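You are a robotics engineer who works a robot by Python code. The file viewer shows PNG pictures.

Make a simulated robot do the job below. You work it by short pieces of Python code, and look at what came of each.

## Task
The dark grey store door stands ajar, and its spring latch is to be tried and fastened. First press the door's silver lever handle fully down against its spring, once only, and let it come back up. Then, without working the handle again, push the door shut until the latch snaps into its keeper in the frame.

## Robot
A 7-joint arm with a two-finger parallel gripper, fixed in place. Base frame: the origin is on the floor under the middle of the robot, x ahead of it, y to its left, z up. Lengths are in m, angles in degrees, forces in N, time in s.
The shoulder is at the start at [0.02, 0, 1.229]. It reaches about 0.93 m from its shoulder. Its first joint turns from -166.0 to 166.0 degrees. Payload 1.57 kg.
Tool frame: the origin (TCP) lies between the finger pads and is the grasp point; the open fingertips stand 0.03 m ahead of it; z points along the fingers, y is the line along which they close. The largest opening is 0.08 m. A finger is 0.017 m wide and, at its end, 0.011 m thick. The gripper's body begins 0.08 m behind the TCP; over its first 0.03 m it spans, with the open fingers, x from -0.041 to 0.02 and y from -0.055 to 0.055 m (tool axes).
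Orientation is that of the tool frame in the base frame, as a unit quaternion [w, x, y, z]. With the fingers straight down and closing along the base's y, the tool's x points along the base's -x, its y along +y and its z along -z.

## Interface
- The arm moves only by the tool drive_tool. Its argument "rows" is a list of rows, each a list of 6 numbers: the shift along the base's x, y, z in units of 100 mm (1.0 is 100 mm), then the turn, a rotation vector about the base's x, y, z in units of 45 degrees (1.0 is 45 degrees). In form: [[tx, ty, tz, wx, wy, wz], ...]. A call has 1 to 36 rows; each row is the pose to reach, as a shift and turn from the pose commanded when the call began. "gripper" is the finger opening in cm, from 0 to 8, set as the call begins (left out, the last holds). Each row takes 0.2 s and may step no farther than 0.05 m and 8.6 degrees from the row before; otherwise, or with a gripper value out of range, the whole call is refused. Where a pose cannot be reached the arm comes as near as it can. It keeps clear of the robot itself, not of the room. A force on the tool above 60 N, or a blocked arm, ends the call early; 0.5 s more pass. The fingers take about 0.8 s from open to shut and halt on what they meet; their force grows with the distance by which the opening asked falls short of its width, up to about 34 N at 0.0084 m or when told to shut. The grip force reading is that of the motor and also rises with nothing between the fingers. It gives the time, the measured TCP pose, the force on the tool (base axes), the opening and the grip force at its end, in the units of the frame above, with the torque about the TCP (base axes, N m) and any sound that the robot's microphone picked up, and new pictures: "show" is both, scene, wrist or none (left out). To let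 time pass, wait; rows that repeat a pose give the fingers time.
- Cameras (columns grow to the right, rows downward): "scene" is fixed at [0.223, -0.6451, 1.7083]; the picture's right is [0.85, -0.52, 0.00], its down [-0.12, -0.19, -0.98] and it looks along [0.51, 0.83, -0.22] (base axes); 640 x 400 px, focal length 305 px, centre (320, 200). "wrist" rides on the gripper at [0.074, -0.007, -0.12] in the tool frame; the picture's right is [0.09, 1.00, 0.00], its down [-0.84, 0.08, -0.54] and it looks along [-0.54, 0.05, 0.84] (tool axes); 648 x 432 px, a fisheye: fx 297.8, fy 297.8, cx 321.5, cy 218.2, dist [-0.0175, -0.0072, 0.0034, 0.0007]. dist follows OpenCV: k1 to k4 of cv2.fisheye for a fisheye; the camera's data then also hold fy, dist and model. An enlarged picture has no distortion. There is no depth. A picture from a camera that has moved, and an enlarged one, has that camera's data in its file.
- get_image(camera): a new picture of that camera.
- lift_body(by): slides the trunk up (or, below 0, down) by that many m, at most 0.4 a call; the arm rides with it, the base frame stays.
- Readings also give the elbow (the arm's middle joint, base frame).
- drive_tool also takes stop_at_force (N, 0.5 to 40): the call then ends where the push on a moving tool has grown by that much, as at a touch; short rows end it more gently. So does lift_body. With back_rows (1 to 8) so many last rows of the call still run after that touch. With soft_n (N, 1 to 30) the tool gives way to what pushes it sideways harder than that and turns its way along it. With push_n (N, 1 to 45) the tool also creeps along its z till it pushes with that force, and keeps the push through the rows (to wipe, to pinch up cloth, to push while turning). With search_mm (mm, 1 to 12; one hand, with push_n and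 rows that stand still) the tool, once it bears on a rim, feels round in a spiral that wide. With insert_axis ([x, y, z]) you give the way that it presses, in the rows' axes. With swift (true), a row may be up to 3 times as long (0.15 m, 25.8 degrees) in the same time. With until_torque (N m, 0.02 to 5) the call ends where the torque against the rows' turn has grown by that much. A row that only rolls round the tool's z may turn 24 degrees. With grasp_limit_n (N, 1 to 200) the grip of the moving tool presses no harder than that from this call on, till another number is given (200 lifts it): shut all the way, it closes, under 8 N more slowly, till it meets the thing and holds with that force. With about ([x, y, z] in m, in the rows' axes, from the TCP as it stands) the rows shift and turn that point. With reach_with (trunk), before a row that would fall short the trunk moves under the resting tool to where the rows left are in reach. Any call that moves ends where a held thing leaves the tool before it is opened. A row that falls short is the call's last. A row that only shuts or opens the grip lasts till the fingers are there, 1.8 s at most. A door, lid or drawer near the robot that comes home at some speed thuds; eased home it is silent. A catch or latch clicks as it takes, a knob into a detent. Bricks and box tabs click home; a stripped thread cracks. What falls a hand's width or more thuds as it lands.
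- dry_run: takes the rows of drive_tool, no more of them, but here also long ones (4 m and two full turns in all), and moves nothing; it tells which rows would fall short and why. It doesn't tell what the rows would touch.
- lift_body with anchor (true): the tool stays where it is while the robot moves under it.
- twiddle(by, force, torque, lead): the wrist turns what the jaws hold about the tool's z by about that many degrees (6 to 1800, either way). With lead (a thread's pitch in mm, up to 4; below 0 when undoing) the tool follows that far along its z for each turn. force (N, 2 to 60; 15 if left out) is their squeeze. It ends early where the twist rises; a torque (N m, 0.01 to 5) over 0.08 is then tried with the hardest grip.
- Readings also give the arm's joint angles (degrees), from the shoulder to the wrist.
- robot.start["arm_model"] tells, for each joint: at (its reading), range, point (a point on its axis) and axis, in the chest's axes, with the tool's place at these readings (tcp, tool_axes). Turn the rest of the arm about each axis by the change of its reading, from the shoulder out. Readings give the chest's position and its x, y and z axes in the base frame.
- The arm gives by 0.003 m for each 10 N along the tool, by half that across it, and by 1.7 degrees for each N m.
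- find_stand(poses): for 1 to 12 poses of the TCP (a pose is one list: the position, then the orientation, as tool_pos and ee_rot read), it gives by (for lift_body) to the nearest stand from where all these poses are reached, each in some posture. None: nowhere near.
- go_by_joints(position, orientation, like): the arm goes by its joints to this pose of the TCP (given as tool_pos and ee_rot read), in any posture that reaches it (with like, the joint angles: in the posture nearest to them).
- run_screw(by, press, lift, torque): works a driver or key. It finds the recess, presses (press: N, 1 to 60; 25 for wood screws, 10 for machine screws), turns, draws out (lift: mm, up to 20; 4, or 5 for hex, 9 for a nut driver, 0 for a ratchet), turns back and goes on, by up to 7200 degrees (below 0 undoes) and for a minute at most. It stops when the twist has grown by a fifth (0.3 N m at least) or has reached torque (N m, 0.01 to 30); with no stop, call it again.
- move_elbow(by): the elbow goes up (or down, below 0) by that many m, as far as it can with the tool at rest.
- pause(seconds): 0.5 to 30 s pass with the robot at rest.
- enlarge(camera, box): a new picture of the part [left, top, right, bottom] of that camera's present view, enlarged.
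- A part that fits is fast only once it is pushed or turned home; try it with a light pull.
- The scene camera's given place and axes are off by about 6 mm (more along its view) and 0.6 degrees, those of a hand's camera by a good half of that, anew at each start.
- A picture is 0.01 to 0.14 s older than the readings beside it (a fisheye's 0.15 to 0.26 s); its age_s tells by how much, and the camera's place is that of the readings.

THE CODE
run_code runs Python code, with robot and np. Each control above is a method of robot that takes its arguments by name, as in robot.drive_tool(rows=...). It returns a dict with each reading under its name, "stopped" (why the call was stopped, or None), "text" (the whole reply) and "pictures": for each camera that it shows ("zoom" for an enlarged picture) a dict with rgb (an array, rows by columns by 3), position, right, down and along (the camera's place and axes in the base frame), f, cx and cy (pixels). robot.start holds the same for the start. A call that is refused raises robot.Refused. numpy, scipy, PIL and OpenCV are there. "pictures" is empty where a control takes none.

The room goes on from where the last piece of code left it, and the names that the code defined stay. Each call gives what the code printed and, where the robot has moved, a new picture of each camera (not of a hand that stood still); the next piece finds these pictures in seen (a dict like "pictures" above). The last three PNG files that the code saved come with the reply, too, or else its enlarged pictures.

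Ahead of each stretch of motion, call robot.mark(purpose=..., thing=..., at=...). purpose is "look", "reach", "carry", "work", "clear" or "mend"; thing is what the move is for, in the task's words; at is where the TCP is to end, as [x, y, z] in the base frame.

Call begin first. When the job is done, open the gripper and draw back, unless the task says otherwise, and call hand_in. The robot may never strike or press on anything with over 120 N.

Request:
begin()

```text
The code runs in /workdir/runs/start0.
t: 0.0
tool_pos: [0.1413, 0.3023, 1.3976]
ee_rot: [0.0, 0.0, 1.0, 0.0]
contact_force: [0.1, -0.2, -0.1]
ft_torque: [0.04, 0.0, -0.03]
width: 0.0799
grasp_force: 0.1
joint angles: [-52.7, -8.1, 13.3, 98.0, 1.9, 89.8, 65.9]
elbow: [0.002, -0.0076, 1.5915]
trunk travel left (down, up): [-0.409, 0.071]
chest position: [0.0005, 0.0009, 1.2283]
chest axes: [[1.0, 0.0, 0.0], [0.0, 1.0, 0.0], [0.0, 0.0, 1.0]]
at 0 s; pictures: scene, wrist
```

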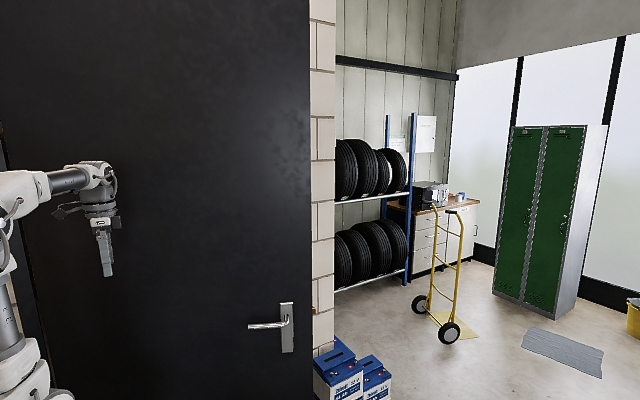

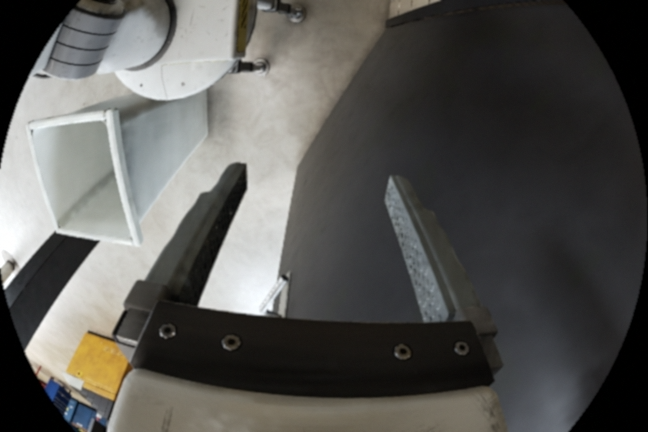

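```python
from PIL import Image
s=robot.start
print(s.keys())
print(s['arm_model'])
for k,p in s['pictures'].items():
    print(k,{a:b for a,b in p.items() if a!='rgb'})
z1=robot.enlarge(camera='scene',box=[230,280,350,370])
z2=robot.enlarge(camera='wrist',box=[230,240,330,330])
Image.fromarray(z1['pictures']['zoom']['rgb']).save('a.png')
Image.fromarray(z2['pictures']['zoom']['rgb']).save('b.png')
for z in (z1,z2):
    print({a:b for a,b in z['pictures']['zoom'].items() if a!='rgb'})
im=s['pictures']['scene']['rgb'].astype(float)/255
Image.fromarray((255*im**0.5).astype(np.uint8)).resize((1280,800),Image.LANCZOS).save('c.png')
```

```text
dict_keys(['stopped', 'text', 't', 'tool_pos', 'ee_rot', 'contact_force', 'ft_torque', 'width', 'grasp_force', 'joint angles', 'elbow', 'trunk travel left (down, up)', 'chest position', 'chest axes', 'pictures', 'arm_model'])
{'at': [-52.67, -8.06, 13.32, 98.04, 1.86, 89.8, 65.87], 'range': [[-164.0, 164.0], [-84.0, 118.0], [-147.0, 147.0], [2.0, 147.0], [-164.0, 164.0], [-115.0, 115.0], [-172.0, 172.0]], 'point': [[0.02, 0.0, -0.14], [0.02, 0.0, 0.0], [0.0108, -0.012, 0.1069], [0.0031, -0.0092, 0.3611], [0.0466, 0.0907, 0.3949], [0.1412, 0.3017, 0.3942], [0.1412, 0.3017, 0.3242]], 'axis': [[0.0, 0.0, -1.0], [-0.7952, 0.6064, 0.0], [-0.085, -0.1115, 0.9901], [-0.9121, 0.4087, -0.0323], [0.409, 0.9125, -0.0033], [-0.9125, 0.409, 0.0001], [-0.0001, 0.0001, -1.0]], 'slides': [False, False, False, False, False, False, False], 'tcp': [0.1412, 0.3017, 0.1692], 'tool_axes': [[-1.0, 0.0002, 0.0001], [0.0002, 1.0, 0.0001], [-0.0001, 0.0001, -1.0]]}
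scene {'position': array([ 0.223 , -0.6451,  1.7083]), 'right': array([ 0.8522, -0.5233,  0.    ]), 'down': array([-0.1153, -0.1877, -0.9754]), 'along': array([ 0.5104,  0.8312, -0.2203]), 'f': 305.0, 'cx': 320.0, 'cy': 200.0, 'age_s': 0.102}
wrist {'position': array([0.0674, 0.295 , 1.5205]), 'right': array([-9.200e-02,  9.958e-01, -3.000e-04]), 'down': array([0.8371, 0.0775, 0.5417]), 'along': array([ 0.5393,  0.0496, -0.8406]), 'f': 297.8, 'cx': 321.5, 'cy': 218.2, 'fy': 297.8, 'dist': array([-0.0175, -0.0072,  0.0034,  0.0007]), 'model': 'fisheye', 'age_s': 0.248}
{'position': array([ 0.223 , -0.6451,  1.7083]), 'right': array([ 0.8522, -0.5233,  0.    ]), 'down': array([-0.1153, -0.1877, -0.9754]), 'along': array([ 0.5104,  0.8312, -0.2203]), 'f': 1355.7, 'cx': 453.3, 'cy': -355.6, 'age_s': 0.102}
{'position': array([0.0674, 0.295 , 1.5205]), 'right': array([-9.200e-02,  9.958e-01, -3.000e-04]), 'down': array([0.8371, 0.0775, 0.5417]), 'along': array([ 0.5393,  0.0496, -0.8406]), 'f': 1773.1, 'cx': 594.8, 'cy': -104.7, 'age_s': 0.248}
at 0 s; pictures: a.png, b.png, c.png
```

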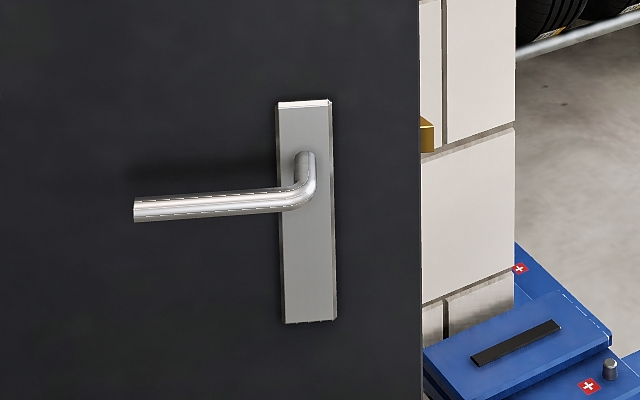

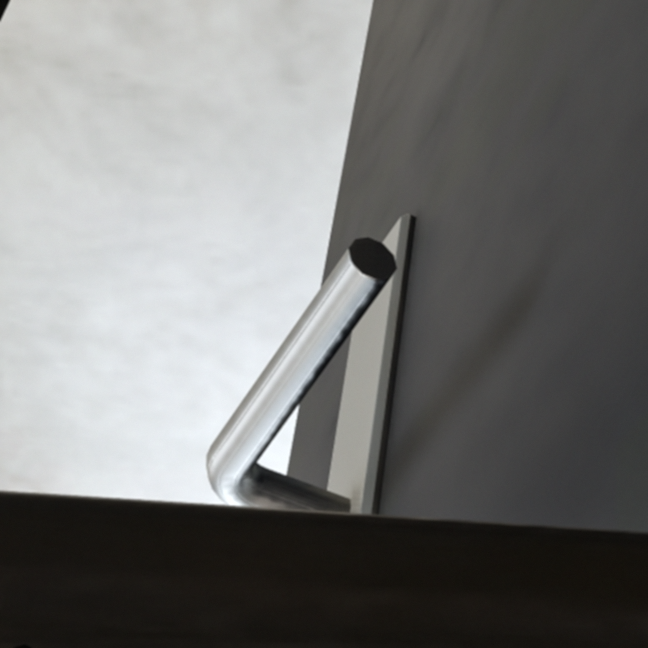

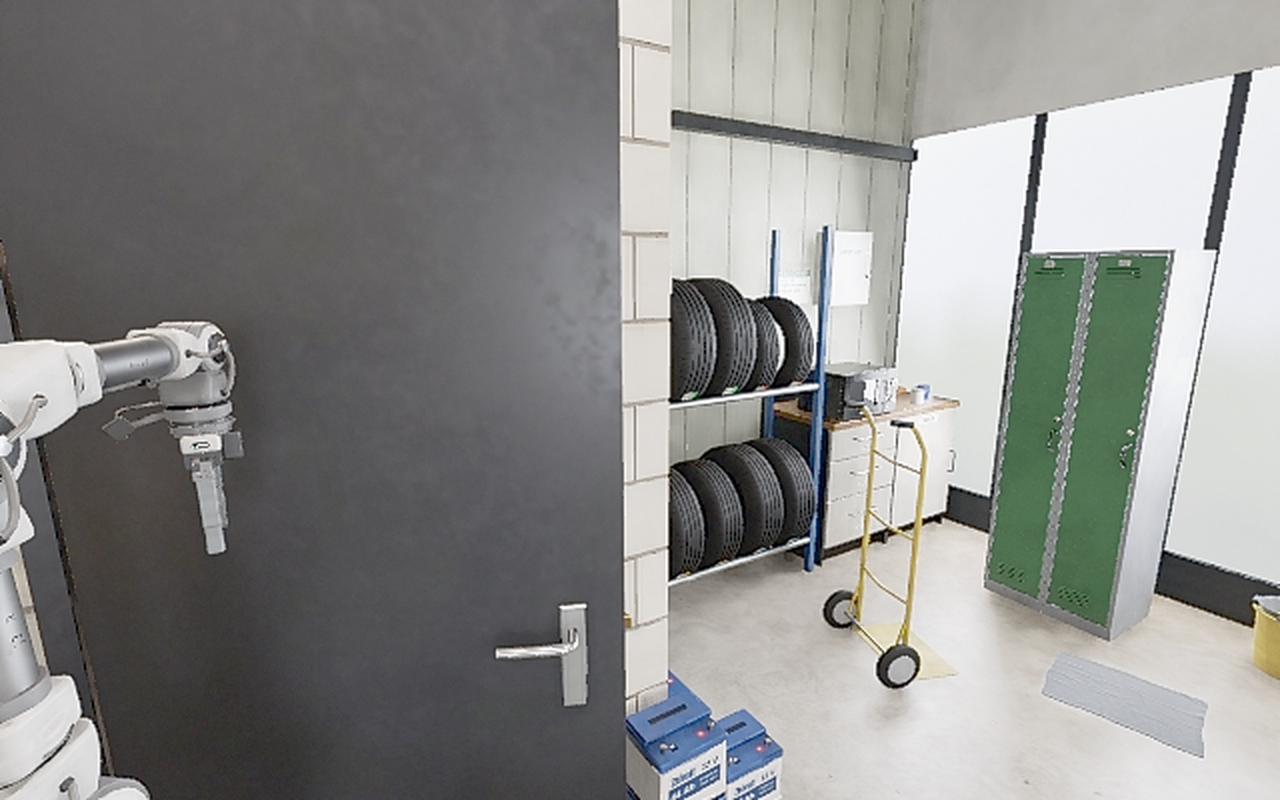

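```python
import cv2
from scipy.spatial.transform import Rotation as R
np.set_printoptions(precision=4,suppress=True)
def ray(p,u,v):
    if p.get('model')=='fisheye':
        x=(u-p['cx'])/p['f']; y=(v-p['cy'])/p['fy']
        td=np.hypot(x,y); t=td; k=p['dist']
        for _ in range(30):
            t=td/(1+k[0]*t**2+k[1]*t**4+k[2]*t**6+k[3]*t**8)
        d=np.array([x/td*np.sin(t),y/td*np.sin(t),np.cos(t)])
    else:
        d=np.array([(u-p['cx'])/p['f'],(v-p['cy'])/p['f'],1])
    w=d[0]*p['right']+d[1]*p['down']+d[2]*p['along']
    return np.array(p['position']),w/np.linalg.norm(w)
def proj(p,X):
    d=np.array(X)-p['position']; c=np.array([d@p['right'],d@p['down'],d@p['along']])
    if p.get('model')=='fisheye':
        r=np.hypot(c[0],c[1]); t=np.arctan2(r,c[2]); k=p['dist']
        td=t*(1+k[0]*t**2+k[1]*t**4+k[2]*t**6+k[3]*t**8)
        return np.array([p['cx']+p['f']*td*c[0]/r,p['cy']+p['fy']*td*c[1]/r])
    return np.array([p['cx']+p['f']*c[0]/c[2],p['cy']+p['f']*c[1]/c[2]])
def tri(*rs):
    A=np.zeros((3,3));b=np.zeros(3)
    for o,d in rs:
        M=np.eye(3)-np.outer(d,d);A+=M;b+=M@o
    X=np.linalg.solve(A,b)
    return X,[round(float(np.linalg.norm(np.cross(X-o,d))),4) for o,d in rs]
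def onz(r,z):
    o,d=r; return o+d*(z-o[2])/d[2]
S0=s['pictures']['scene'];W0=s['pictures']['wrist'];Z1=z1['pictures']['zoom'];Z2=z2['pictures']['zoom']
print('tip',tri(ray(Z1,134,210),ray(Z2,373,259)))
print('plate bl',tri(ray(Z1,285,323),ray(Z2,408,214)))
print('bend',tri(ray(Z1,302,194),ray(Z2,228,478)))
for uv in [(300,165),(388,27),(345,92)]:
    print(uv,onz(ray(W0,*uv),0.01))
z3=robot.enlarge(camera='wrist',box=[270,0,470,200]);Z3=z3['pictures']['zoom']
Image.fromarray((255*(Z3['rgb']/255)**0.6).astype(np.uint8)).save('a.png')
z4=robot.enlarge(camera='scene',box=[0,100,200,400]);Z4=z4['pictures']['zoom']
Image.fromarray((255*(Z4['rgb']/255)**0.6).astype(np.uint8)).save('b.png')
Image.fromarray((255*(W0['rgb']/255)**0.6).astype(np.uint8)).resize((1296,864),Image.LANCZOS).save('c.png')
```

```text
tip (array([0.4984, 0.2565, 1.0715]), [0.0101, 0.0101])
plate bl (array([0.6201, 0.2591, 0.9188]), [0.0103, 0.0103])
bend (array([0.6134, 0.2055, 1.074 ]), [0.0101, 0.0101])
(300, 165) [0.7023 0.235  0.01  ]
(388, 27) [-0.0921  0.6038  0.01  ]
(345, 92) [0.2781 0.4321 0.01  ]
at 0 s; pictures: a.png, b.png, c.png
```

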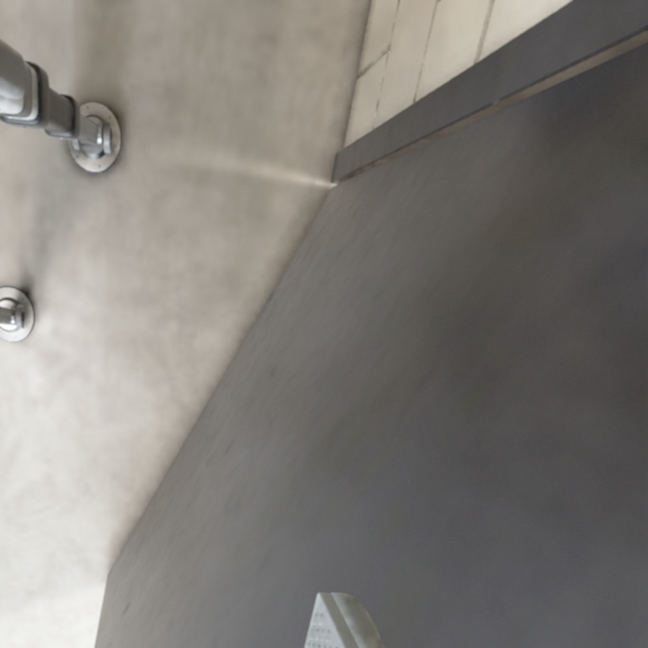

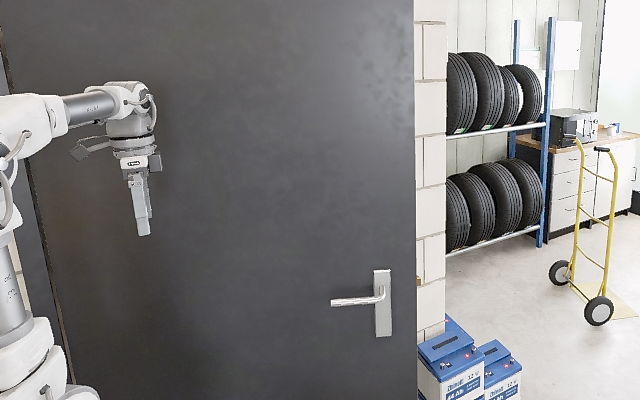

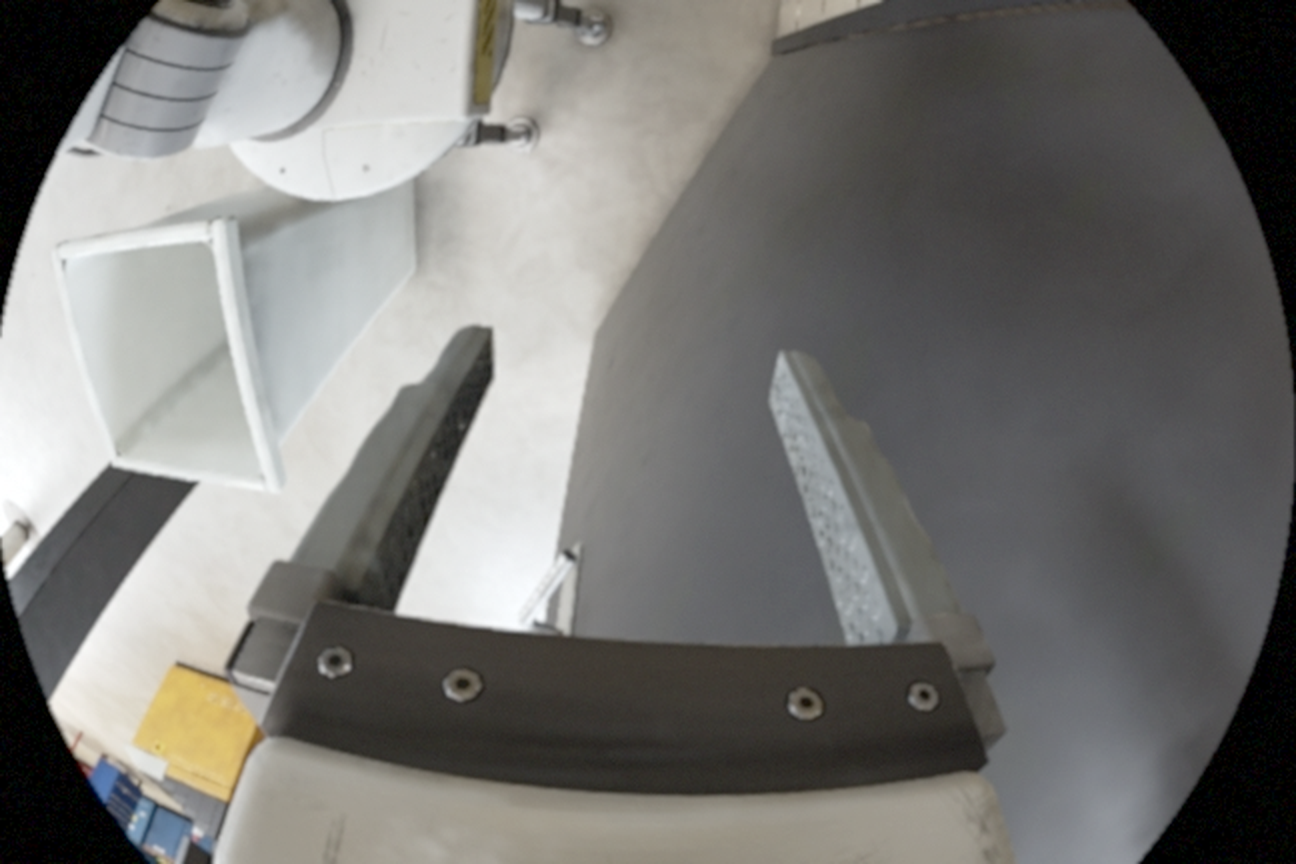

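```python
def q2R(q): return R.from_quat([q[1],q[2],q[3],q[0]])
def R2q(r):
    q=r.as_quat(); return [q[3],q[0],q[1],q[2]]
P0=np.array(s['tool_pos']);R0=q2R(s['ee_rot'])
for y in (-0.04,0.04):
    for x in (-0.0085,0.0085):
        X=P0+R0.apply([x,y,0.03]); print(x,y,proj(W0,X),proj(S0,X))
for uv in [(108,572),(335,185),(345,148),(370,0)]:
    print(uv,onz(ray(Z3,*uv),0.005))
z5=robot.enlarge(camera='scene',box=[50,205,170,285]);Z5=z5['pictures']['zoom']
im=Z5['rgb'].copy()
for y in (-0.051,-0.04,0.04,0.051):
    for x in (-0.0085,0.0085):
        X=P0+R0.apply([x,y,0.03]); u=proj(Z5,X); print(u); cv2.circle(im,tuple(int(round(a)) for a in u),2,(255,0,0),-1)
Image.fromarray(im).resize((1280,800),Image.LANCZOS).save('a.png')
a=np.radians(24.5)
d=np.array([np.cos(a),-np.sin(a),0]); n=np.array([np.sin(a),np.cos(a),0]); up=np.array([0,0,1.])
RA=R.from_matrix(np.c_[-d,np.cross(n,-d),n]); RB=R.from_matrix(np.c_[up,np.cross(n,up),n])
def row(P,Rr,Pc,Rc):
    return list((np.array(P)-Pc)*10)+list(np.degrees((Rr*Rc.inv()).as_rotvec())/45)
tip=np.array([0.498,0.2565,1.0715])
for Rr in (RA,RB):
    Pp=tip+0.025*d-0.08*n+0.05*up
    r=np.array(row(Pp,Rr,P0,R0)); print(r,np.linalg.norm(r[3:])*45)
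    print(robot.dry_run(rows=[list(r*k/20) for k in range(1,21)])['text'])
```

```text
-0.0085 -0.04 [253.3146 190.3407] [113.0953 265.6427]
0.0085 -0.04 [252.909  163.7064] [105.1618 267.1331]
-0.0085 0.04 [387.4704 201.2213] [114.2484 255.2226]
0.0085 0.04 [393.1802 175.6527] [106.9475 256.49  ]
(108, 572) [0.7129 0.222  0.005 ]
(335, 185) [-0.083   0.5999  0.005 ]
(345, 148) [-0.1365  0.6054  0.005 ]
(370, 0) [-0.3252  0.6005  0.005 ]
[334.5394 311.0915]
[294.3908 318.7203]
[335.4088 303.2349]
[295.7385 310.6877]
[341.1745 251.1309]
[304.6674 257.4684]
[341.8981 244.5912]
[305.7871 250.7952]
[ 3.4627 -1.2896 -2.761   1.9667 -0.427  -0.427 ] 92.580291684878
every row is in reach
[ 3.4627 -1.2896 -2.761   1.9313  1.2422 -1.9313] 135.01943717667868
every row is in reach
at 0 s; pictures: scene, wrist, a.png
```

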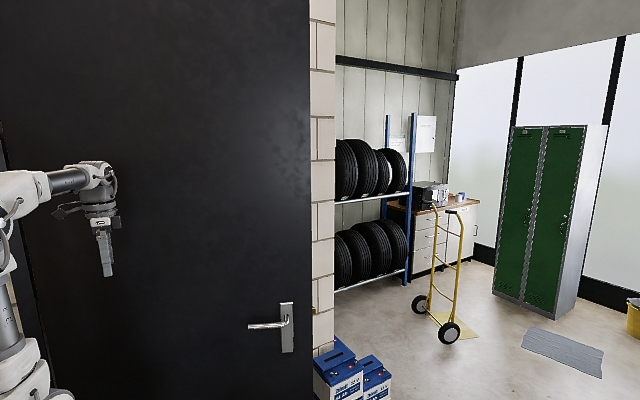

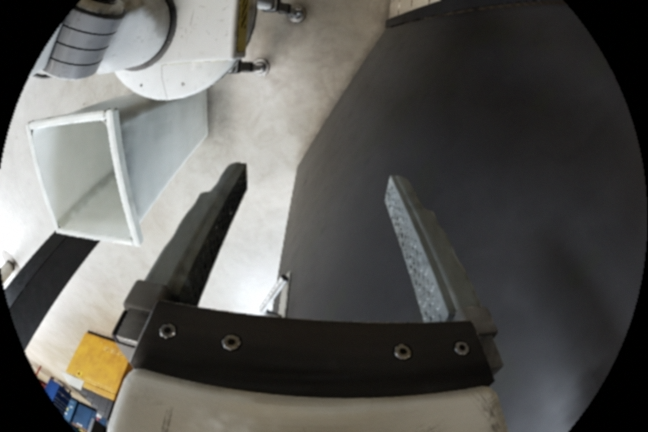

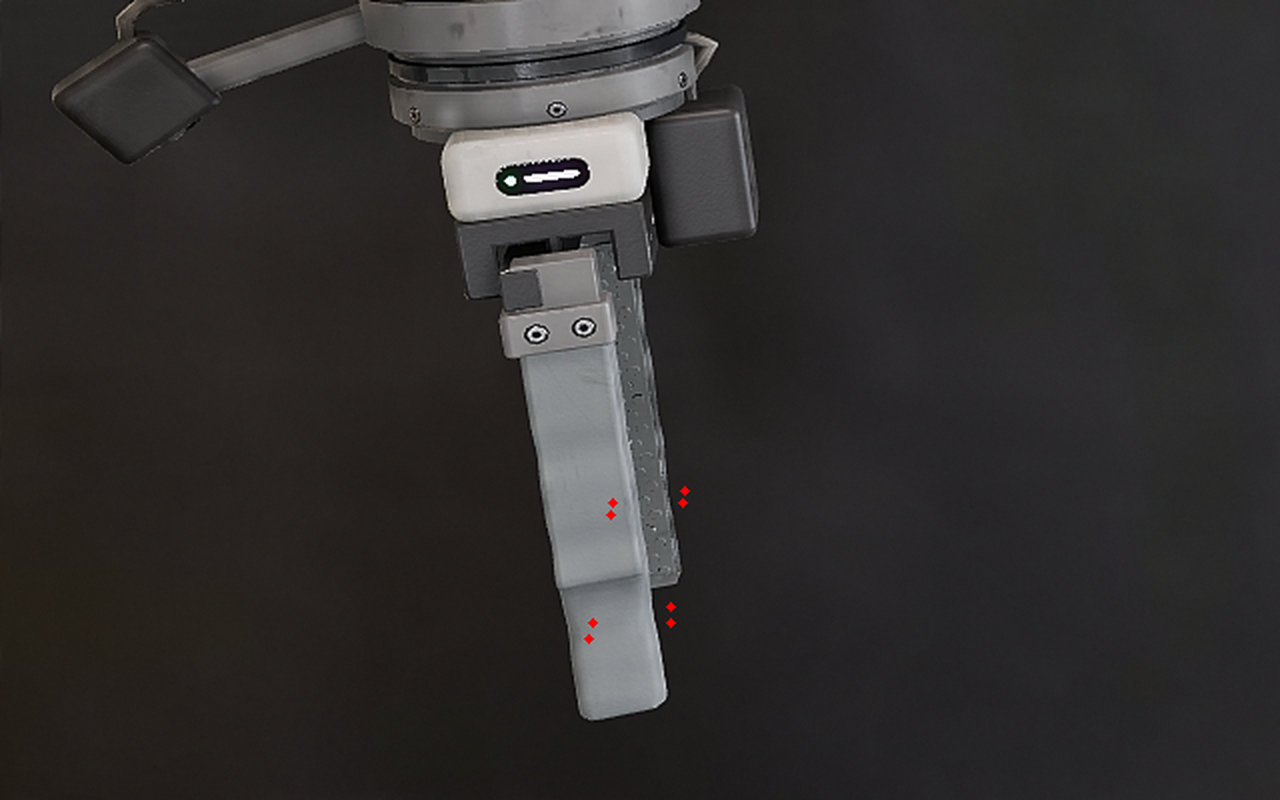

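```python
Xf=P0+R0.apply([0,-0.051,0.03])
o,dobs=ray(Z5,(580+667)/4,(720+704)/4); dtrue=(Xf-o)/np.linalg.norm(Xf-o)
rv=np.cross(dobs,dtrue); print(np.degrees(rv))
def fixS(p,frac=0.7):
    q=dict(p); C=R.from_rotvec(rv*frac)
    for k in ('right','down','along'): q[k]=C.apply(p[k])
    q['position']=p['position']+(1-frac)*(dtrue-dobs)*np.linalg.norm(Xf-o)
    return q
Z1c=fixS(Z1)
print('tip',tri(ray(Z1c,134,210),ray(Z2,373,259)))
print('plate bl',tri(ray(Z1c,285,323),ray(Z2,408,214)))
print('bend',tri(ray(Z1c,302,194),ray(Z2,228,478)))
print('neck root',tri(ray(Z1c,304,160),ray(Z2,352,518)))
am=s['arm_model']
def fk(q,chest=np.array(s['chest position'])):
    T=np.eye(4); pts=[]
    for i in range(7):
        ax=np.array(am['axis'][i]);ax/=np.linalg.norm(ax);pt=np.array(am['point'][i])
        pts.append((T@np.r_[pt,1])[:3]+chest)
        M=np.eye(4);M[:3,:3]=R.from_rotvec(ax*np.radians(q[i]-am['at'][i])).as_matrix();M[:3,3]=pt-M[:3,:3]@pt
        T=T@M
    return (T@np.r_[am['tcp'],1])[:3]+chest,R.from_matrix(T[:3,:3]@np.array(am['tool_axes']).T),pts
def ik(q,P,Rr):
    q=np.array(q,float)
    for _ in range(20):
        p,r,_p=fk(q); e=np.r_[P-p,0.3*(Rr*r.inv()).as_rotvec()]
        if np.linalg.norm(e)<1e-4: break
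        J=np.zeros((6,7))
        for i in range(7):
            q2=q.copy();q2[i]+=0.01;p2,r2,_p=fk(q2);J[:,i]=np.r_[p2-p,0.3*(r2*r.inv()).as_rotvec()]/0.01
        q+=np.linalg.pinv(J)@e
    return q
tip=tri(ray(Z1c,134,210),ray(Z2,373,259))[0]
for Rr in (RA,RB):
    Pp=tip+0.025*d-0.08*n+0.05*up
    r=np.array(row(Pp,Rr,P0,R0)); q=s['joint angles']
    for k in range(1,21):
        q=ik(q,P0+r[:3]*k/200,R.from_rotvec(np.radians(r[3:]*45*k/20))*R0)
        if k%5==0: print(q.round(0),fk(q)[2][3],fk(q)[2][5])
```

```text
[ 1.1968  0.0249 -0.2215]
tip (array([0.494 , 0.2597, 1.0881]), [0.0013, 0.0013])
plate bl (array([0.6139, 0.2623, 0.9379]), [0.0014, 0.0014])
bend (array([0.6091, 0.2095, 1.0884]), [0.0012, 0.0012])
neck root (array([0.6323, 0.2549, 1.0847]), [0.0012, 0.0012])
[-48. -18.  -2. 120.  12.  58.  46.] [-0.0307 -0.0571  1.5815] [0.2049 0.1871 1.5404]
[-58. -15. -33. 136.  48.  34.  -2.] [ 0.0016 -0.064   1.5835] [0.2649 0.087  1.4263]
[-54.  22. -58. 139. 103.  78. -60.] [0.1334 0.1091 1.5544] [0.3252 0.0129 1.2883]
[-28.  52. -37. 125. 124. 110. -68.] [0.2949 0.1251 1.4283] [ 0.3902 -0.0282  1.1381]
[-43. -11.  -6. 116.  25.  70.  52.] [-0.0041 -0.0266  1.588 ] [0.2629 0.1803 1.5355]
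[-35.   0. -23. 127.  57.  66.  27.] [0.0546 0.0084 1.5882] [0.3409 0.0686 1.4115]
[-22.  23. -27. 130.  89.  82.  11.] [0.1847 0.0518 1.5464] [ 0.3779 -0.0057  1.2704]
[-11.  45. -18. 125. 115.  97.  15.] [0.296  0.0447 1.4584] [ 0.3902 -0.0282  1.1381]
at 0 s; pictures: none, as the robot has not moved
```

```python
def prof(N,ramp=3):
    v=np.array([min(1,(k+1)/(ramp+1),(N-k)/(ramp+1)) for k in range(N)]); return np.cumsum(v)/v.sum()
Pp=tip+0.025*d-0.075*n+0.05*up
r=np.array(row(Pp,RB,P0,R0))
rows=[list(r*f) for f in prof(20)]
robot.mark(purpose='reach',thing='silver lever handle',at=list(map(float,Pp)))
m1=robot.drive_tool(rows=rows,gripper=0)
print(m1['text'])
Pc,Rc=Pp.copy(),RB
```

```text
t: 4.5
tool_pos: [0.4862, 0.1795, 1.1391]
ee_rot: [-0.382, 0.597, 0.379, 0.595]
contact_force: [0.0, -0.9, -0.5]
ft_torque: [-0.01, 0.0, 0.02]
width: 0.0
grasp_force: 26.6
joint angles: [-10.5, 45.1, -16.1, 125.2, 115.5, 95.8, 14.8]
elbow: [0.2928, 0.0407, 1.4596]
joints allow a turn about the tool's z of: [160.0, -200.0]
trunk travel left (down, up): [-0.409, 0.071]
chest position: [0.0004, 0.0009, 1.2282]
chest axes: [[1.0, 0.0, 0.0001], [0.0, 1.0, 0.0], [-0.0001, 0.0, 1.0]]
at 4 s; pictures: scene, wrist
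```

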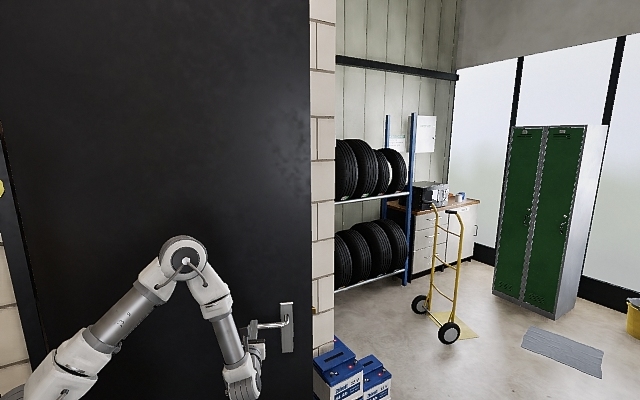

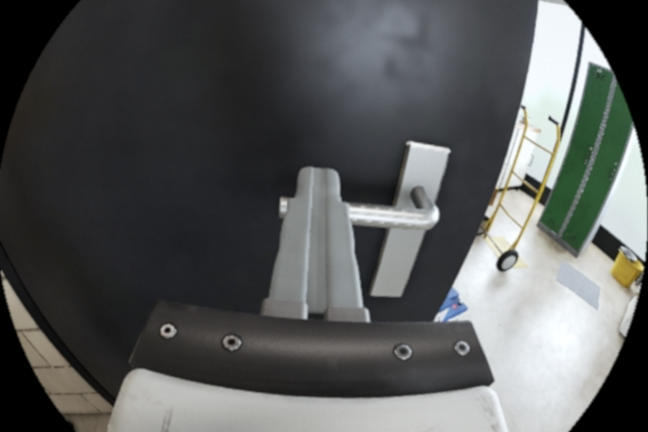

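```python
W1=seen['wrist']
z6=robot.enlarge(camera='wrist',box=[265,120,465,310]);Z6=z6['pictures']['zoom']
im=Z6['rgb'].copy()
for X in ([0.494,0.2597,1.0881],[0.6139,0.2623,0.9379],[0.6091,0.2095,1.0884],[0.6323,0.2549,1.0847]):
    u=proj(Z6,X);print(u);cv2.circle(im,tuple(int(round(a)) for a in u),2,(255,0,0),-1)
Image.fromarray(im).resize((1296,1296),Image.LANCZOS).save('a.png')
print(im.shape)
```

```text
[ 57.5067 324.4258]
[323.83   578.2713]
[510.4805 351.573 ]
[462.7692 275.2349]
(648, 648, 3)
at 4 s; pictures: a.png
```

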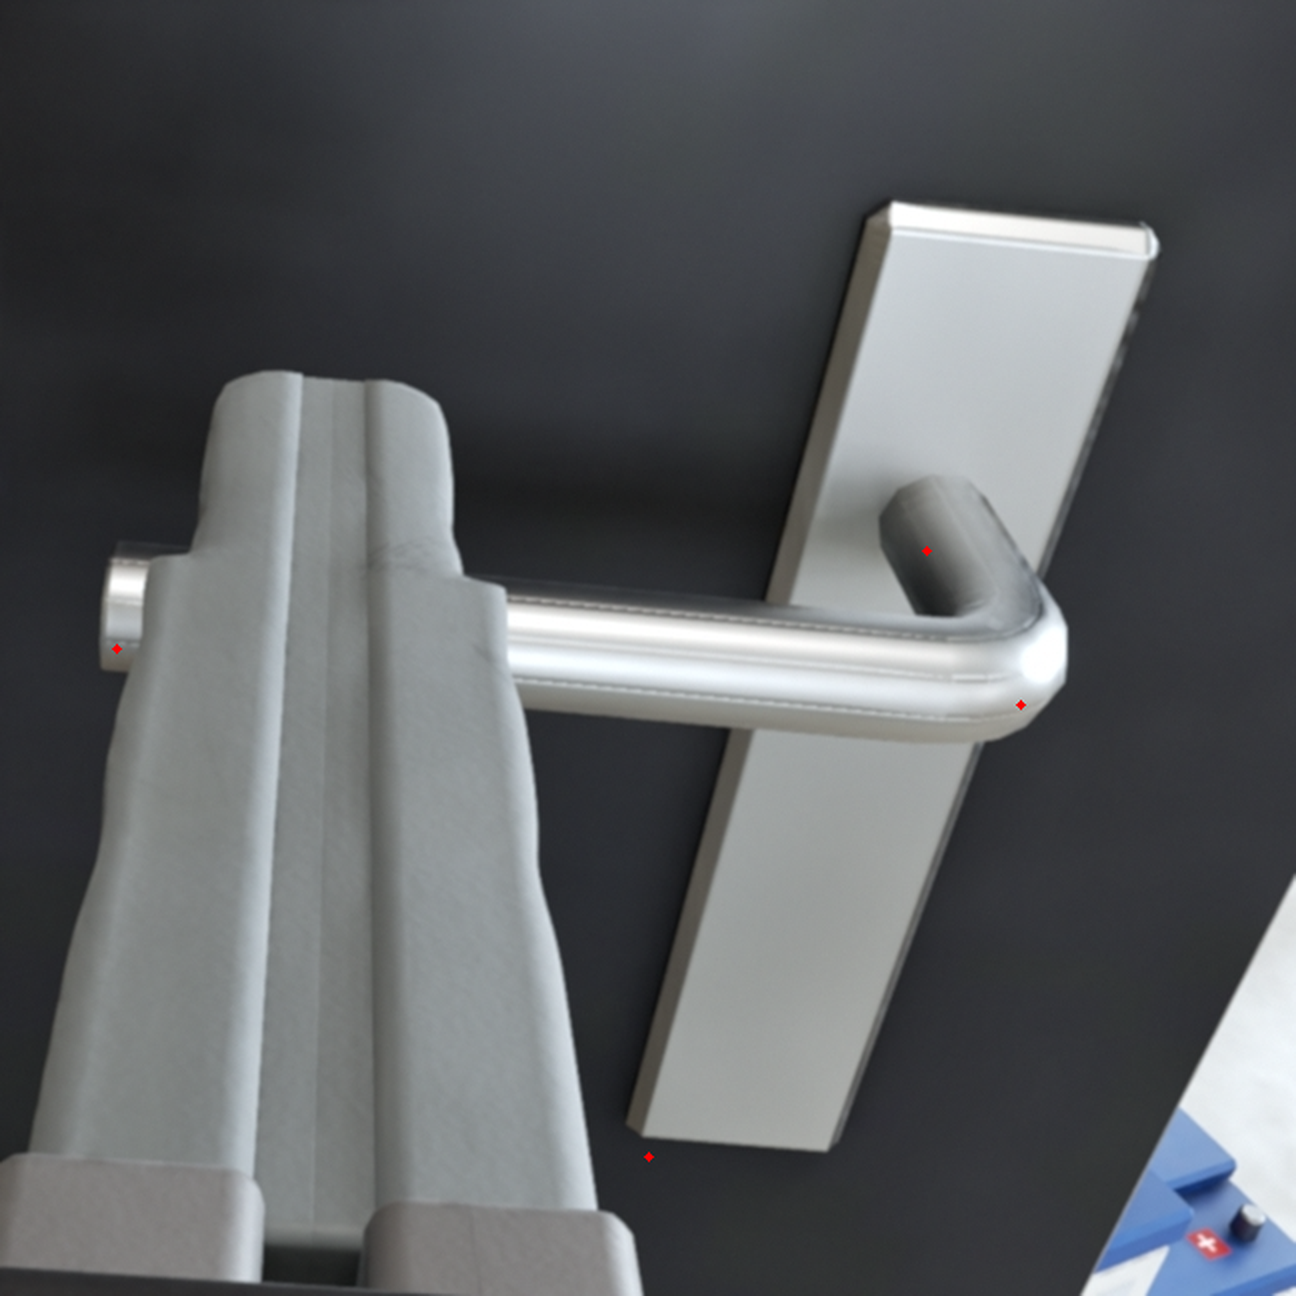

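```python
for nm,a1,a2,a3 in [('tip',(134,210),(373,259),(55,303)),('plate bl',(285,323),(408,214),(321,568)),('bend',(302,194),(228,478),(503,332)),('root',(304,160),(352,518),(467,262))]:
    print(nm,tri(ray(Z1c,*a1),ray(Z2,*a2),ray(Z6,*a3)),tri(ray(Z2,*a2),ray(Z6,*a3)))
    X=tri(ray(Z2,*a2),ray(Z6,*a3))[0];print('   d,n,z',X@d,X@n,X[2])
P1=np.array(m1['tool_pos']);R1=q2R(m1['ee_rot'])
print(2*proj(Z6,P1+R1.apply([0.0085,0,0.03])),Z6['f']*2)
for uv in [(55,303),(260,322),(470,339)]:
    X=onz(ray(Z6,*uv),1.094);print(X,X@d,X@n)
for uv in [(445,118),(575,129)]:
    o,v=ray(Z6,*uv);X=o+v*(0.495-o@n)/(v@n);print(X@d,X[2])
```

```text
tip (array([0.4932, 0.26  , 1.0908]), [0.0034, 0.0002, 0.0034]) (array([0.4926, 0.2606, 1.0932]), [0.0014, 0.0014])
   d,n,z 0.3401892803967869 0.4414208209681559 1.0932114253993825
plate bl (array([0.6135, 0.2633, 0.9393]), [0.0027, 0.0009, 0.0027]) (array([0.6112, 0.263 , 0.9436]), [0.0007, 0.0007])
   d,n,z 0.44713144860474907 0.49282279598461176 0.9436128150087777
bend (array([0.6079, 0.2105, 1.0906]), [0.0033, 0.0004, 0.0034]) (array([0.6043, 0.2106, 1.0945]), [0.0007, 0.0007])
   d,n,z 0.46256978270103366 0.44229733107080454 1.094514688448529
root (array([0.6319, 0.2547, 1.0868]), [0.0027, 0.0006, 0.0028]) (array([0.6316, 0.2552, 1.0885]), [0.0014, 0.0014])
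   d,n,z 0.468943618701418 0.4941270210850731 1.0884538158422856
[350.9862 397.3804] 1727.8
[0.4937 0.2612 1.094 ] 0.34096194811530117 0.4424167040526602
[0.5429 0.2364 1.094 ] 0.3959512040549087 0.44022481243991574
[0.5944 0.2118 1.094 ] 0.45309388307063814 0.4392230331396366
0.4504468037920403 1.1361441442195235
0.4902379150948576 1.136135178092641
at 4 s; pictures: none, as the robot has not moved
```

```python
AX=0.470*d+0.441*n+1.092*up
Pa=0.366*d+0.440*n+1.117*up
rows=[]
for f in prof(7,2):
    P=Pc+(Pa-Pc)*f; P[2]=Pc[2]+(Pa[2]-Pc[2])*f**2
    rows.append(row(P,RB,Pc,Rc))
robot.mark(purpose='reach',thing='silver lever handle',at=list(map(float,Pa)))
m=robot.drive_tool(rows=rows); print(m['text'])
Pc,Rc=Pa.copy(),RB
def arc(th):
    Q=R.from_rotvec(-n*np.radians(th)); return AX+Q.apply(Pa-AX),Q*RB
print(arc(22)[0])
if m['stopped'] is None and np.linalg.norm(m['contact_force'])<3:
    rows=[row(*arc(t),Pc,Rc) for t in np.arange(2,22.1,2)]
    robot.mark(purpose='work',thing='silver lever handle',at=list(map(float,arc(22)[0])))
    m2=robot.drive_tool(rows=rows,stop_at_force=30); print(m2['text'])
    if m2['stopped'] is None: Pc,Rc=arc(22)
```

```text
t: 6.3
tool_pos: [0.5157, 0.2479, 1.118]
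ee_rot: [-0.382, 0.596, 0.381, 0.595]
contact_force: [0.2, 0.5, -0.3]
ft_torque: [0.01, 0.0, 0.01]
width: 0.0
grasp_force: 26.0
joint angles: [-15.1, 49.3, -10.2, 118.1, 123.8, 89.2, 15.3]
elbow: [0.3059, 0.0714, 1.4398]
joints allow a turn about the tool's z of: [170.0, -210.0]
trunk travel left (down, up): [-0.409, 0.071]
chest position: [0.0005, 0.0009, 1.2282]
chest axes: [[1.0, 0.0, 0.0], [0.0, 1.0, 0.0], [0.0, 0.0, 1.0]]
[0.5139 0.2493 1.0762]
t: 8.9
tool_pos: [0.5141, 0.2496, 1.0805]
ee_rot: [-0.261, 0.508, 0.489, 0.659]
contact_force: [-1.7, 0.8, 6.7]
ft_torque: [-0.03, 0.01, 0.0]
width: 0.0
grasp_force: 26.2
joint angles: [-18.1, 56.1, -13.4, 115.8, 126.3, 94.1, -8.5]
elbow: [0.3227, 0.0905, 1.4013]
joints allow a turn about the tool's z of: [190.0, -180.0]
trunk travel left (down, up): [-0.409, 0.071]
chest position: [-0.0, 0.0008, 1.2288]
chest axes: [[1.0, 0.0, 0.0005], [0.0, 1.0, 0.0001], [-0.0005, -0.0001, 1.0]]
at 9 s; pictures: scene, wrist
```

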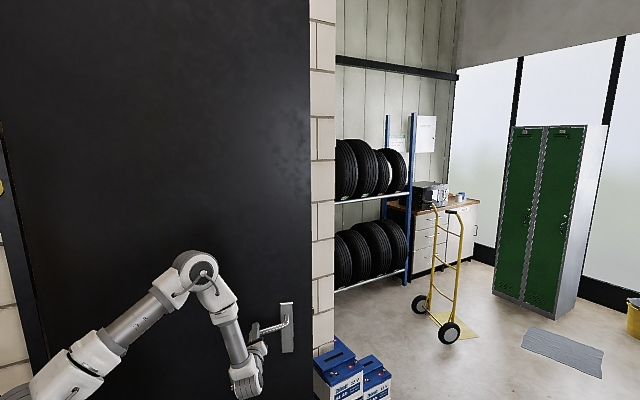

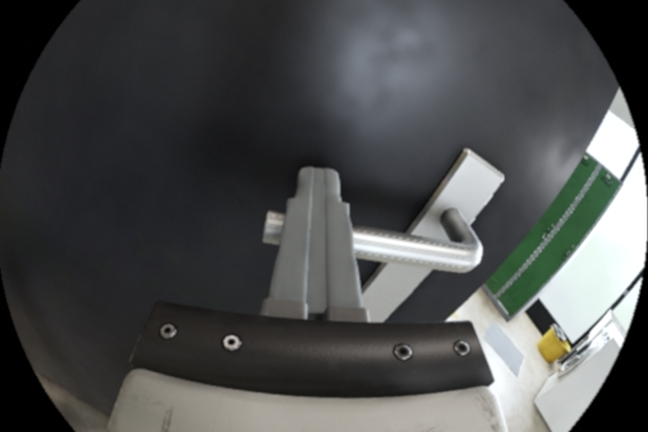

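```python
ths=np.arange(23.5,64.1,1.5)
rows=[row(*arc(t),Pc,Rc) for t in ths]
print(robot.dry_run(rows=rows)['text'])
robot.mark(purpose='work',thing='silver lever handle',at=list(map(float,arc(50)[0])))
m3=robot.drive_tool(rows=rows,stop_at_force=13); print(m3['text'])
P=np.array(m3['tool_pos'])-AX; print(np.degrees(np.arctan2(-P[2],-P@d)), np.degrees((q2R(m3['ee_rot'])*RB.inv()).as_rotvec())@-n)
z7=robot.enlarge(camera='scene',box=[230,280,350,370])
```

```text
every row is in reach
t: 13.3
tool_pos: [0.525, 0.2453, 1.0392]
ee_rot: [-0.11, 0.375, 0.59, 0.707]
contact_force: [-4.2, 2.4, 8.9]
ft_torque: [0.05, 0.03, 0.02]
width: 0.0
grasp_force: 26.0
joint angles: [-20.5, 64.4, -17.1, 109.3, 128.8, 99.0, -33.4]
elbow: [0.3397, 0.1092, 1.3514]
joints allow a turn about the tool's z of: [220.0, -160.0]
trunk travel left (down, up): [-0.408, 0.072]
chest position: [0.0007, -0.0004, 1.2284]
chest axes: [[1.0, 0.0, 0.0008], [0.0, 1.0, 0.0], [-0.0008, 0.0, 1.0]]
heard: thud
stopped in row 20: the force on the tool changed by as much as was asked; the commanded pose now lies on the row's line, as far along as the tool got
29.324424108804664 48.70289911784811
at 13 s; pictures: scene, wrist, 018_zoom.png
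```

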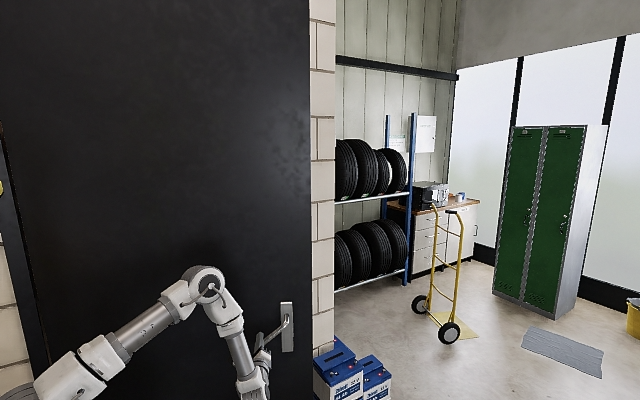

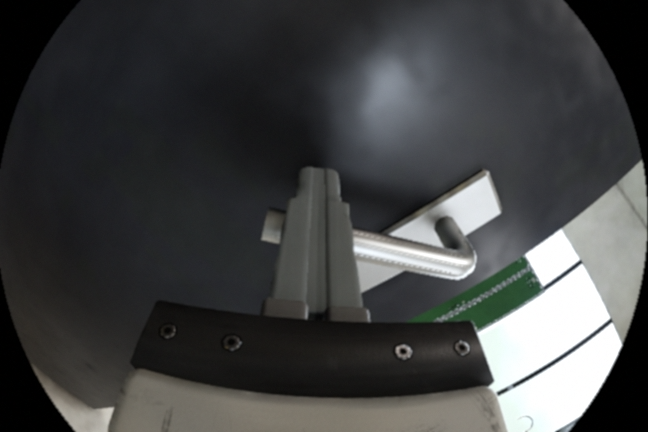

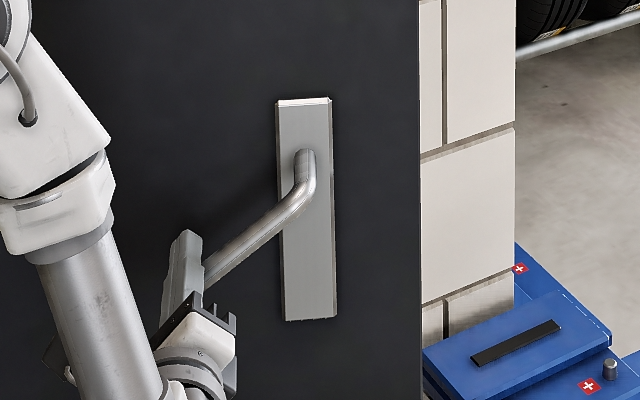

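```python
Pc,Rc=arc(46)[0],arc(48.7)[1]
rows=[row(arc(46*(1-f))[0],arc(48.7*(1-f))[1],Pc,Rc) for f in prof(12,2)]
robot.mark(purpose='clear',thing='silver lever handle',at=list(map(float,Pa)))
m4=robot.drive_tool(rows=rows); print(m4['text'])
Pc=np.array(m4['tool_pos'])-(np.array(m['tool_pos'])-Pa); Rc=RB
print(Pc-Pa,np.degrees((q2R(m4['ee_rot'])*RB.inv()).as_rotvec()))
if m4['stopped'] is None:
    Pb=0.375*d+0.457*n+1.18*up
    rows=[row(Pc+(Pb-Pc)*f,RB,Pc,Rc) for f in prof(5,2)]
    robot.mark(purpose='reach',thing='dark grey store door',at=list(map(float,Pb)))
    m5=robot.drive_tool(rows=rows); print(m5['text'])
    Pc=Pb.copy()
z8=robot.enlarge(camera='scene',box=[230,280,350,370])
```

```text
t: 16.1
tool_pos: [0.5138, 0.2503, 1.1191]
ee_rot: [-0.382, 0.593, 0.378, 0.6]
contact_force: [0.7, 0.6, -0.1]
ft_torque: [-0.02, 0.0, 0.0]
width: 0.0
grasp_force: 26.6
joint angles: [-15.1, 49.3, -9.9, 118.3, 124.4, 89.7, 14.8]
elbow: [0.304, 0.0704, 1.4385]
joints allow a turn about the tool's z of: [170.0, -210.0]
trunk travel left (down, up): [-0.408, 0.072]
chest position: [0.0, -0.0008, 1.2284]
chest axes: [[1.0, 0.0, 0.0], [0.0, 1.0, 0.0002], [0.0, -0.0002, 1.0]]
[-0.0019  0.0024  0.0011] [ 0.5793 -0.3016 -0.5017]
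t: 17.7
tool_pos: [0.5321, 0.2601, 1.1803]
ee_rot: [-0.383, 0.592, 0.379, 0.6]
contact_force: [-0.4, 0.8, -0.1]
ft_torque: [0.02, 0.04, -0.04]
width: 0.0
grasp_force: 26.7
joint angles: [-15.5, 41.0, -9.5, 117.1, 123.3, 83.6, 21.9]
elbow: [0.2744, 0.0621, 1.476]
joints allow a turn about the tool's z of: [160.0, -230.0]
trunk travel left (down, up): [-0.408, 0.072]
chest position: [0.0, -0.0007, 1.2284]
chest axes: [[1.0, 0.0, 0.0], [0.0, 1.0, 0.0], [0.0, 0.0, 1.0]]
at 18 s; pictures: scene, wrist, 022_zoom.png
```

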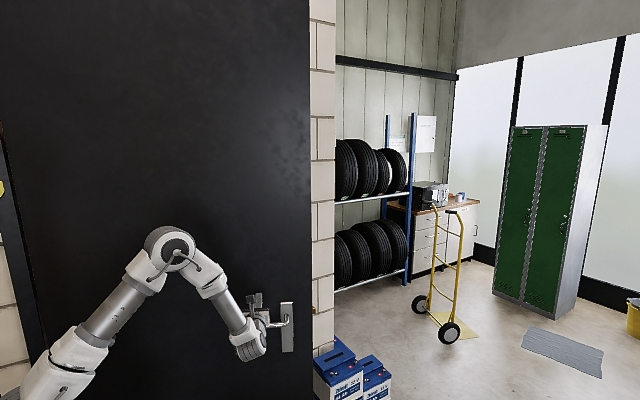

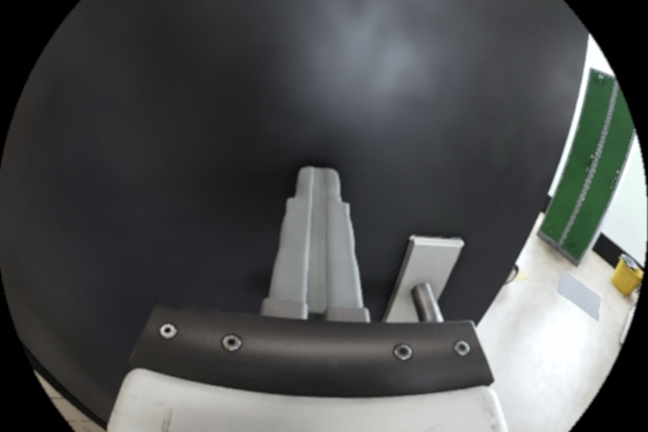

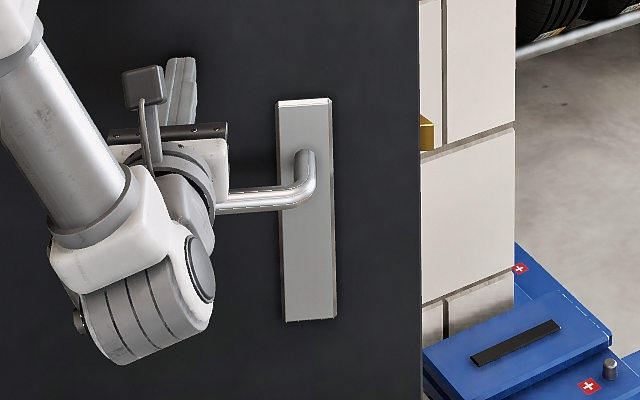

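```python
H=np.array([-0.085,0.60,1.18])
T0=Pb+0.03*n
a0=np.degrees(np.arctan2(*(T0-H)[[1,0]])); print(a0,np.linalg.norm(T0-H))
def push(ph):
    T=H+R.from_euler('z',ph,degrees=True).apply(T0-H)
    Rr=R.from_euler('z',ph*0.45,degrees=True)*RB
    return T-Rr.apply([0,0,0.03]),Rr
dr=robot.dry_run(rows=[row(*push(p),Pc,Rc) for p in np.arange(1,30.1,1)]);print(dr['text'])
q=m5['joint angles']
for p in np.arange(1,30.1,1):
    q=ik(q,*push(p))
    if p%5==0: print(p,q.round(0),fk(q)[2][3],push(p)[0])
if 'every row is in reach' in dr['text']:
    v=np.array([.3,.45,.45,.45,.5,.65,.8,1,1.15]+[1.3]*9+[1.15,1,.8,.6,.4,.25]); ph=np.cumsum(v); ph*=21.5/ph[-1]
    robot.mark(purpose='work',thing='dark grey store door',at=list(map(float,push(21.5)[0])))
    m6=robot.drive_tool(rows=[row(*push(p),Pc,Rc) for p in ph]); print(m6['text'])
    if m6['stopped'] is None: Pc,Rc=push(21.5)
    z9=robot.enlarge(camera='scene',box=[210,230,350,340])
```

```text
-26.438189798610722 0.7015640220770627
every row is in reach
5.0 [-19.  44.  -7. 108. 125.  78.  26.] [0.2815 0.087  1.4634] [0.5567 0.3158 1.18  ]
10.0 [-23.  48.  -6.  99. 126.  72.  29.] [0.2898 0.1095 1.4438] [0.5776 0.3733 1.18  ]
15.0 [-26.  53.  -4.  88. 126.  67.  33.] [0.2971 0.133  1.4202] [0.5935 0.4323 1.18  ]
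20.0 [-29.  58.  -3.  76. 124.  62.  38.] [0.3026 0.1579 1.3913] [0.6041 0.4924 1.18  ]
25.0 [-33.  64.  -2.  62. 122.  56.  44.] [0.3055 0.184  1.3548] [0.6095 0.5532 1.18  ]
30.0 [-37.  73.  -3.  44. 118.  50.  54.] [0.305  0.2111 1.3034] [0.6095 0.6141 1.18  ]
t: 23.0
tool_pos: [0.6077, 0.5097, 1.1802]
ee_rot: [-0.434, 0.554, 0.427, 0.568]
contact_force: [0.2, 0.4, 0.0]
ft_torque: [-0.01, 0.01, 0.02]
width: 0.0
grasp_force: 26.5
joint angles: [-30.3, 60.2, -2.4, 71.9, 124.9, 60.9, 38.7]
elbow: [0.3079, 0.1645, 1.3773]
joints allow a turn about the tool's z of: [140.0, -240.0]
trunk travel left (down, up): [-0.408, 0.072]
chest position: [0.0, -0.0007, 1.2288]
chest axes: [[1.0, 0.0, 0.0], [0.0, 1.0, 0.0], [0.0, 0.0, 1.0]]
at 23 s; pictures: scene, wrist, 026_zoom.png
```

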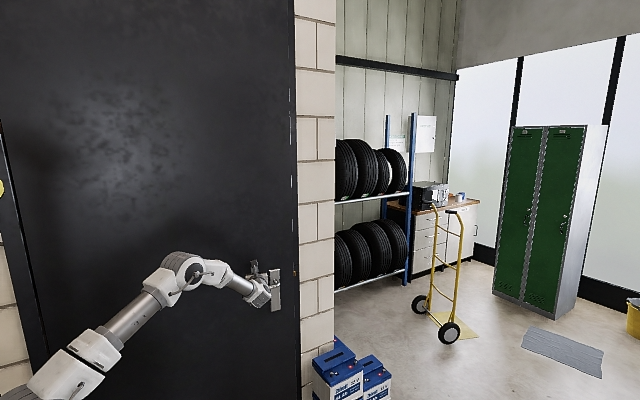

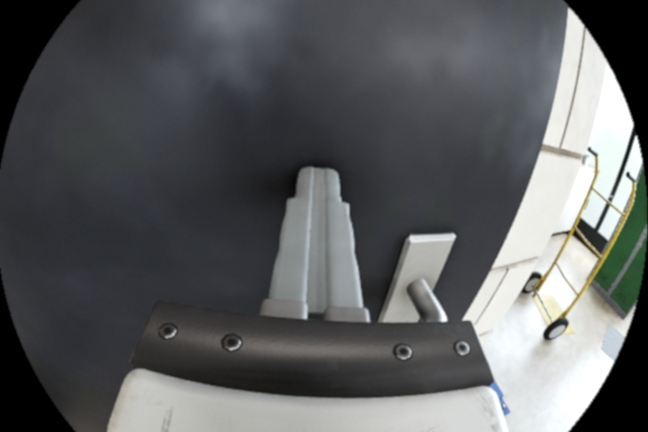

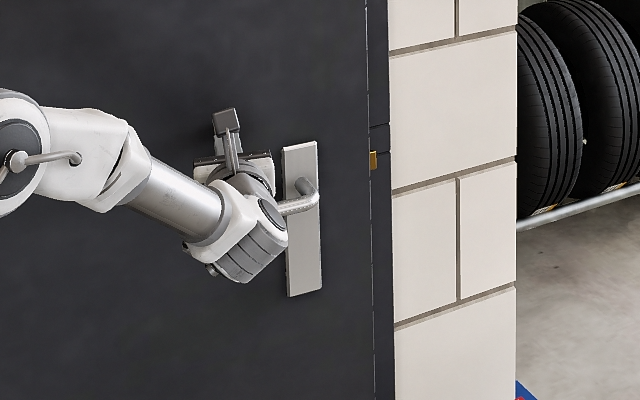

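```python
ph=21.5+np.cumsum([0.25]+[0.35]*6+[0.22]*24)
robot.mark(purpose='work',thing='dark grey store door',at=list(map(float,push(26.8)[0])))
m7=robot.drive_tool(rows=[row(*push(p),Pc,Rc) for p in ph],stop_at_force=30); print(m7['text'])
z10=robot.enlarge(camera='scene',box=[210,230,350,340])
```

```text
t: 27.9
tool_pos: [0.6118, 0.5606, 1.1788]
ee_rot: [-0.443, 0.548, 0.441, 0.555]
contact_force: [-1.5, -6.0, 0.5]
ft_torque: [-0.03, 0.05, 0.05]
width: 0.0
grasp_force: 26.4
joint angles: [-33.5, 66.2, -2.8, 58.7, 121.6, 56.3, 46.0]
elbow: [0.3095, 0.1873, 1.3444]
joints allow a turn about the tool's z of: [130.0, -240.0]
trunk travel left (down, up): [-0.409, 0.071]
chest position: [-0.0003, -0.0016, 1.2285]
chest axes: [[1.0, 0.0, 0.0002], [0.0, 1.0, 0.0005], [-0.0002, -0.0005, 1.0]]
heard: click
stopped in row 22: the force on the tool changed by as much as was asked; the commanded pose now lies on the row's line, as far along as the tool got
at 28 s; pictures: scene, wrist, 029_zoom.png
```

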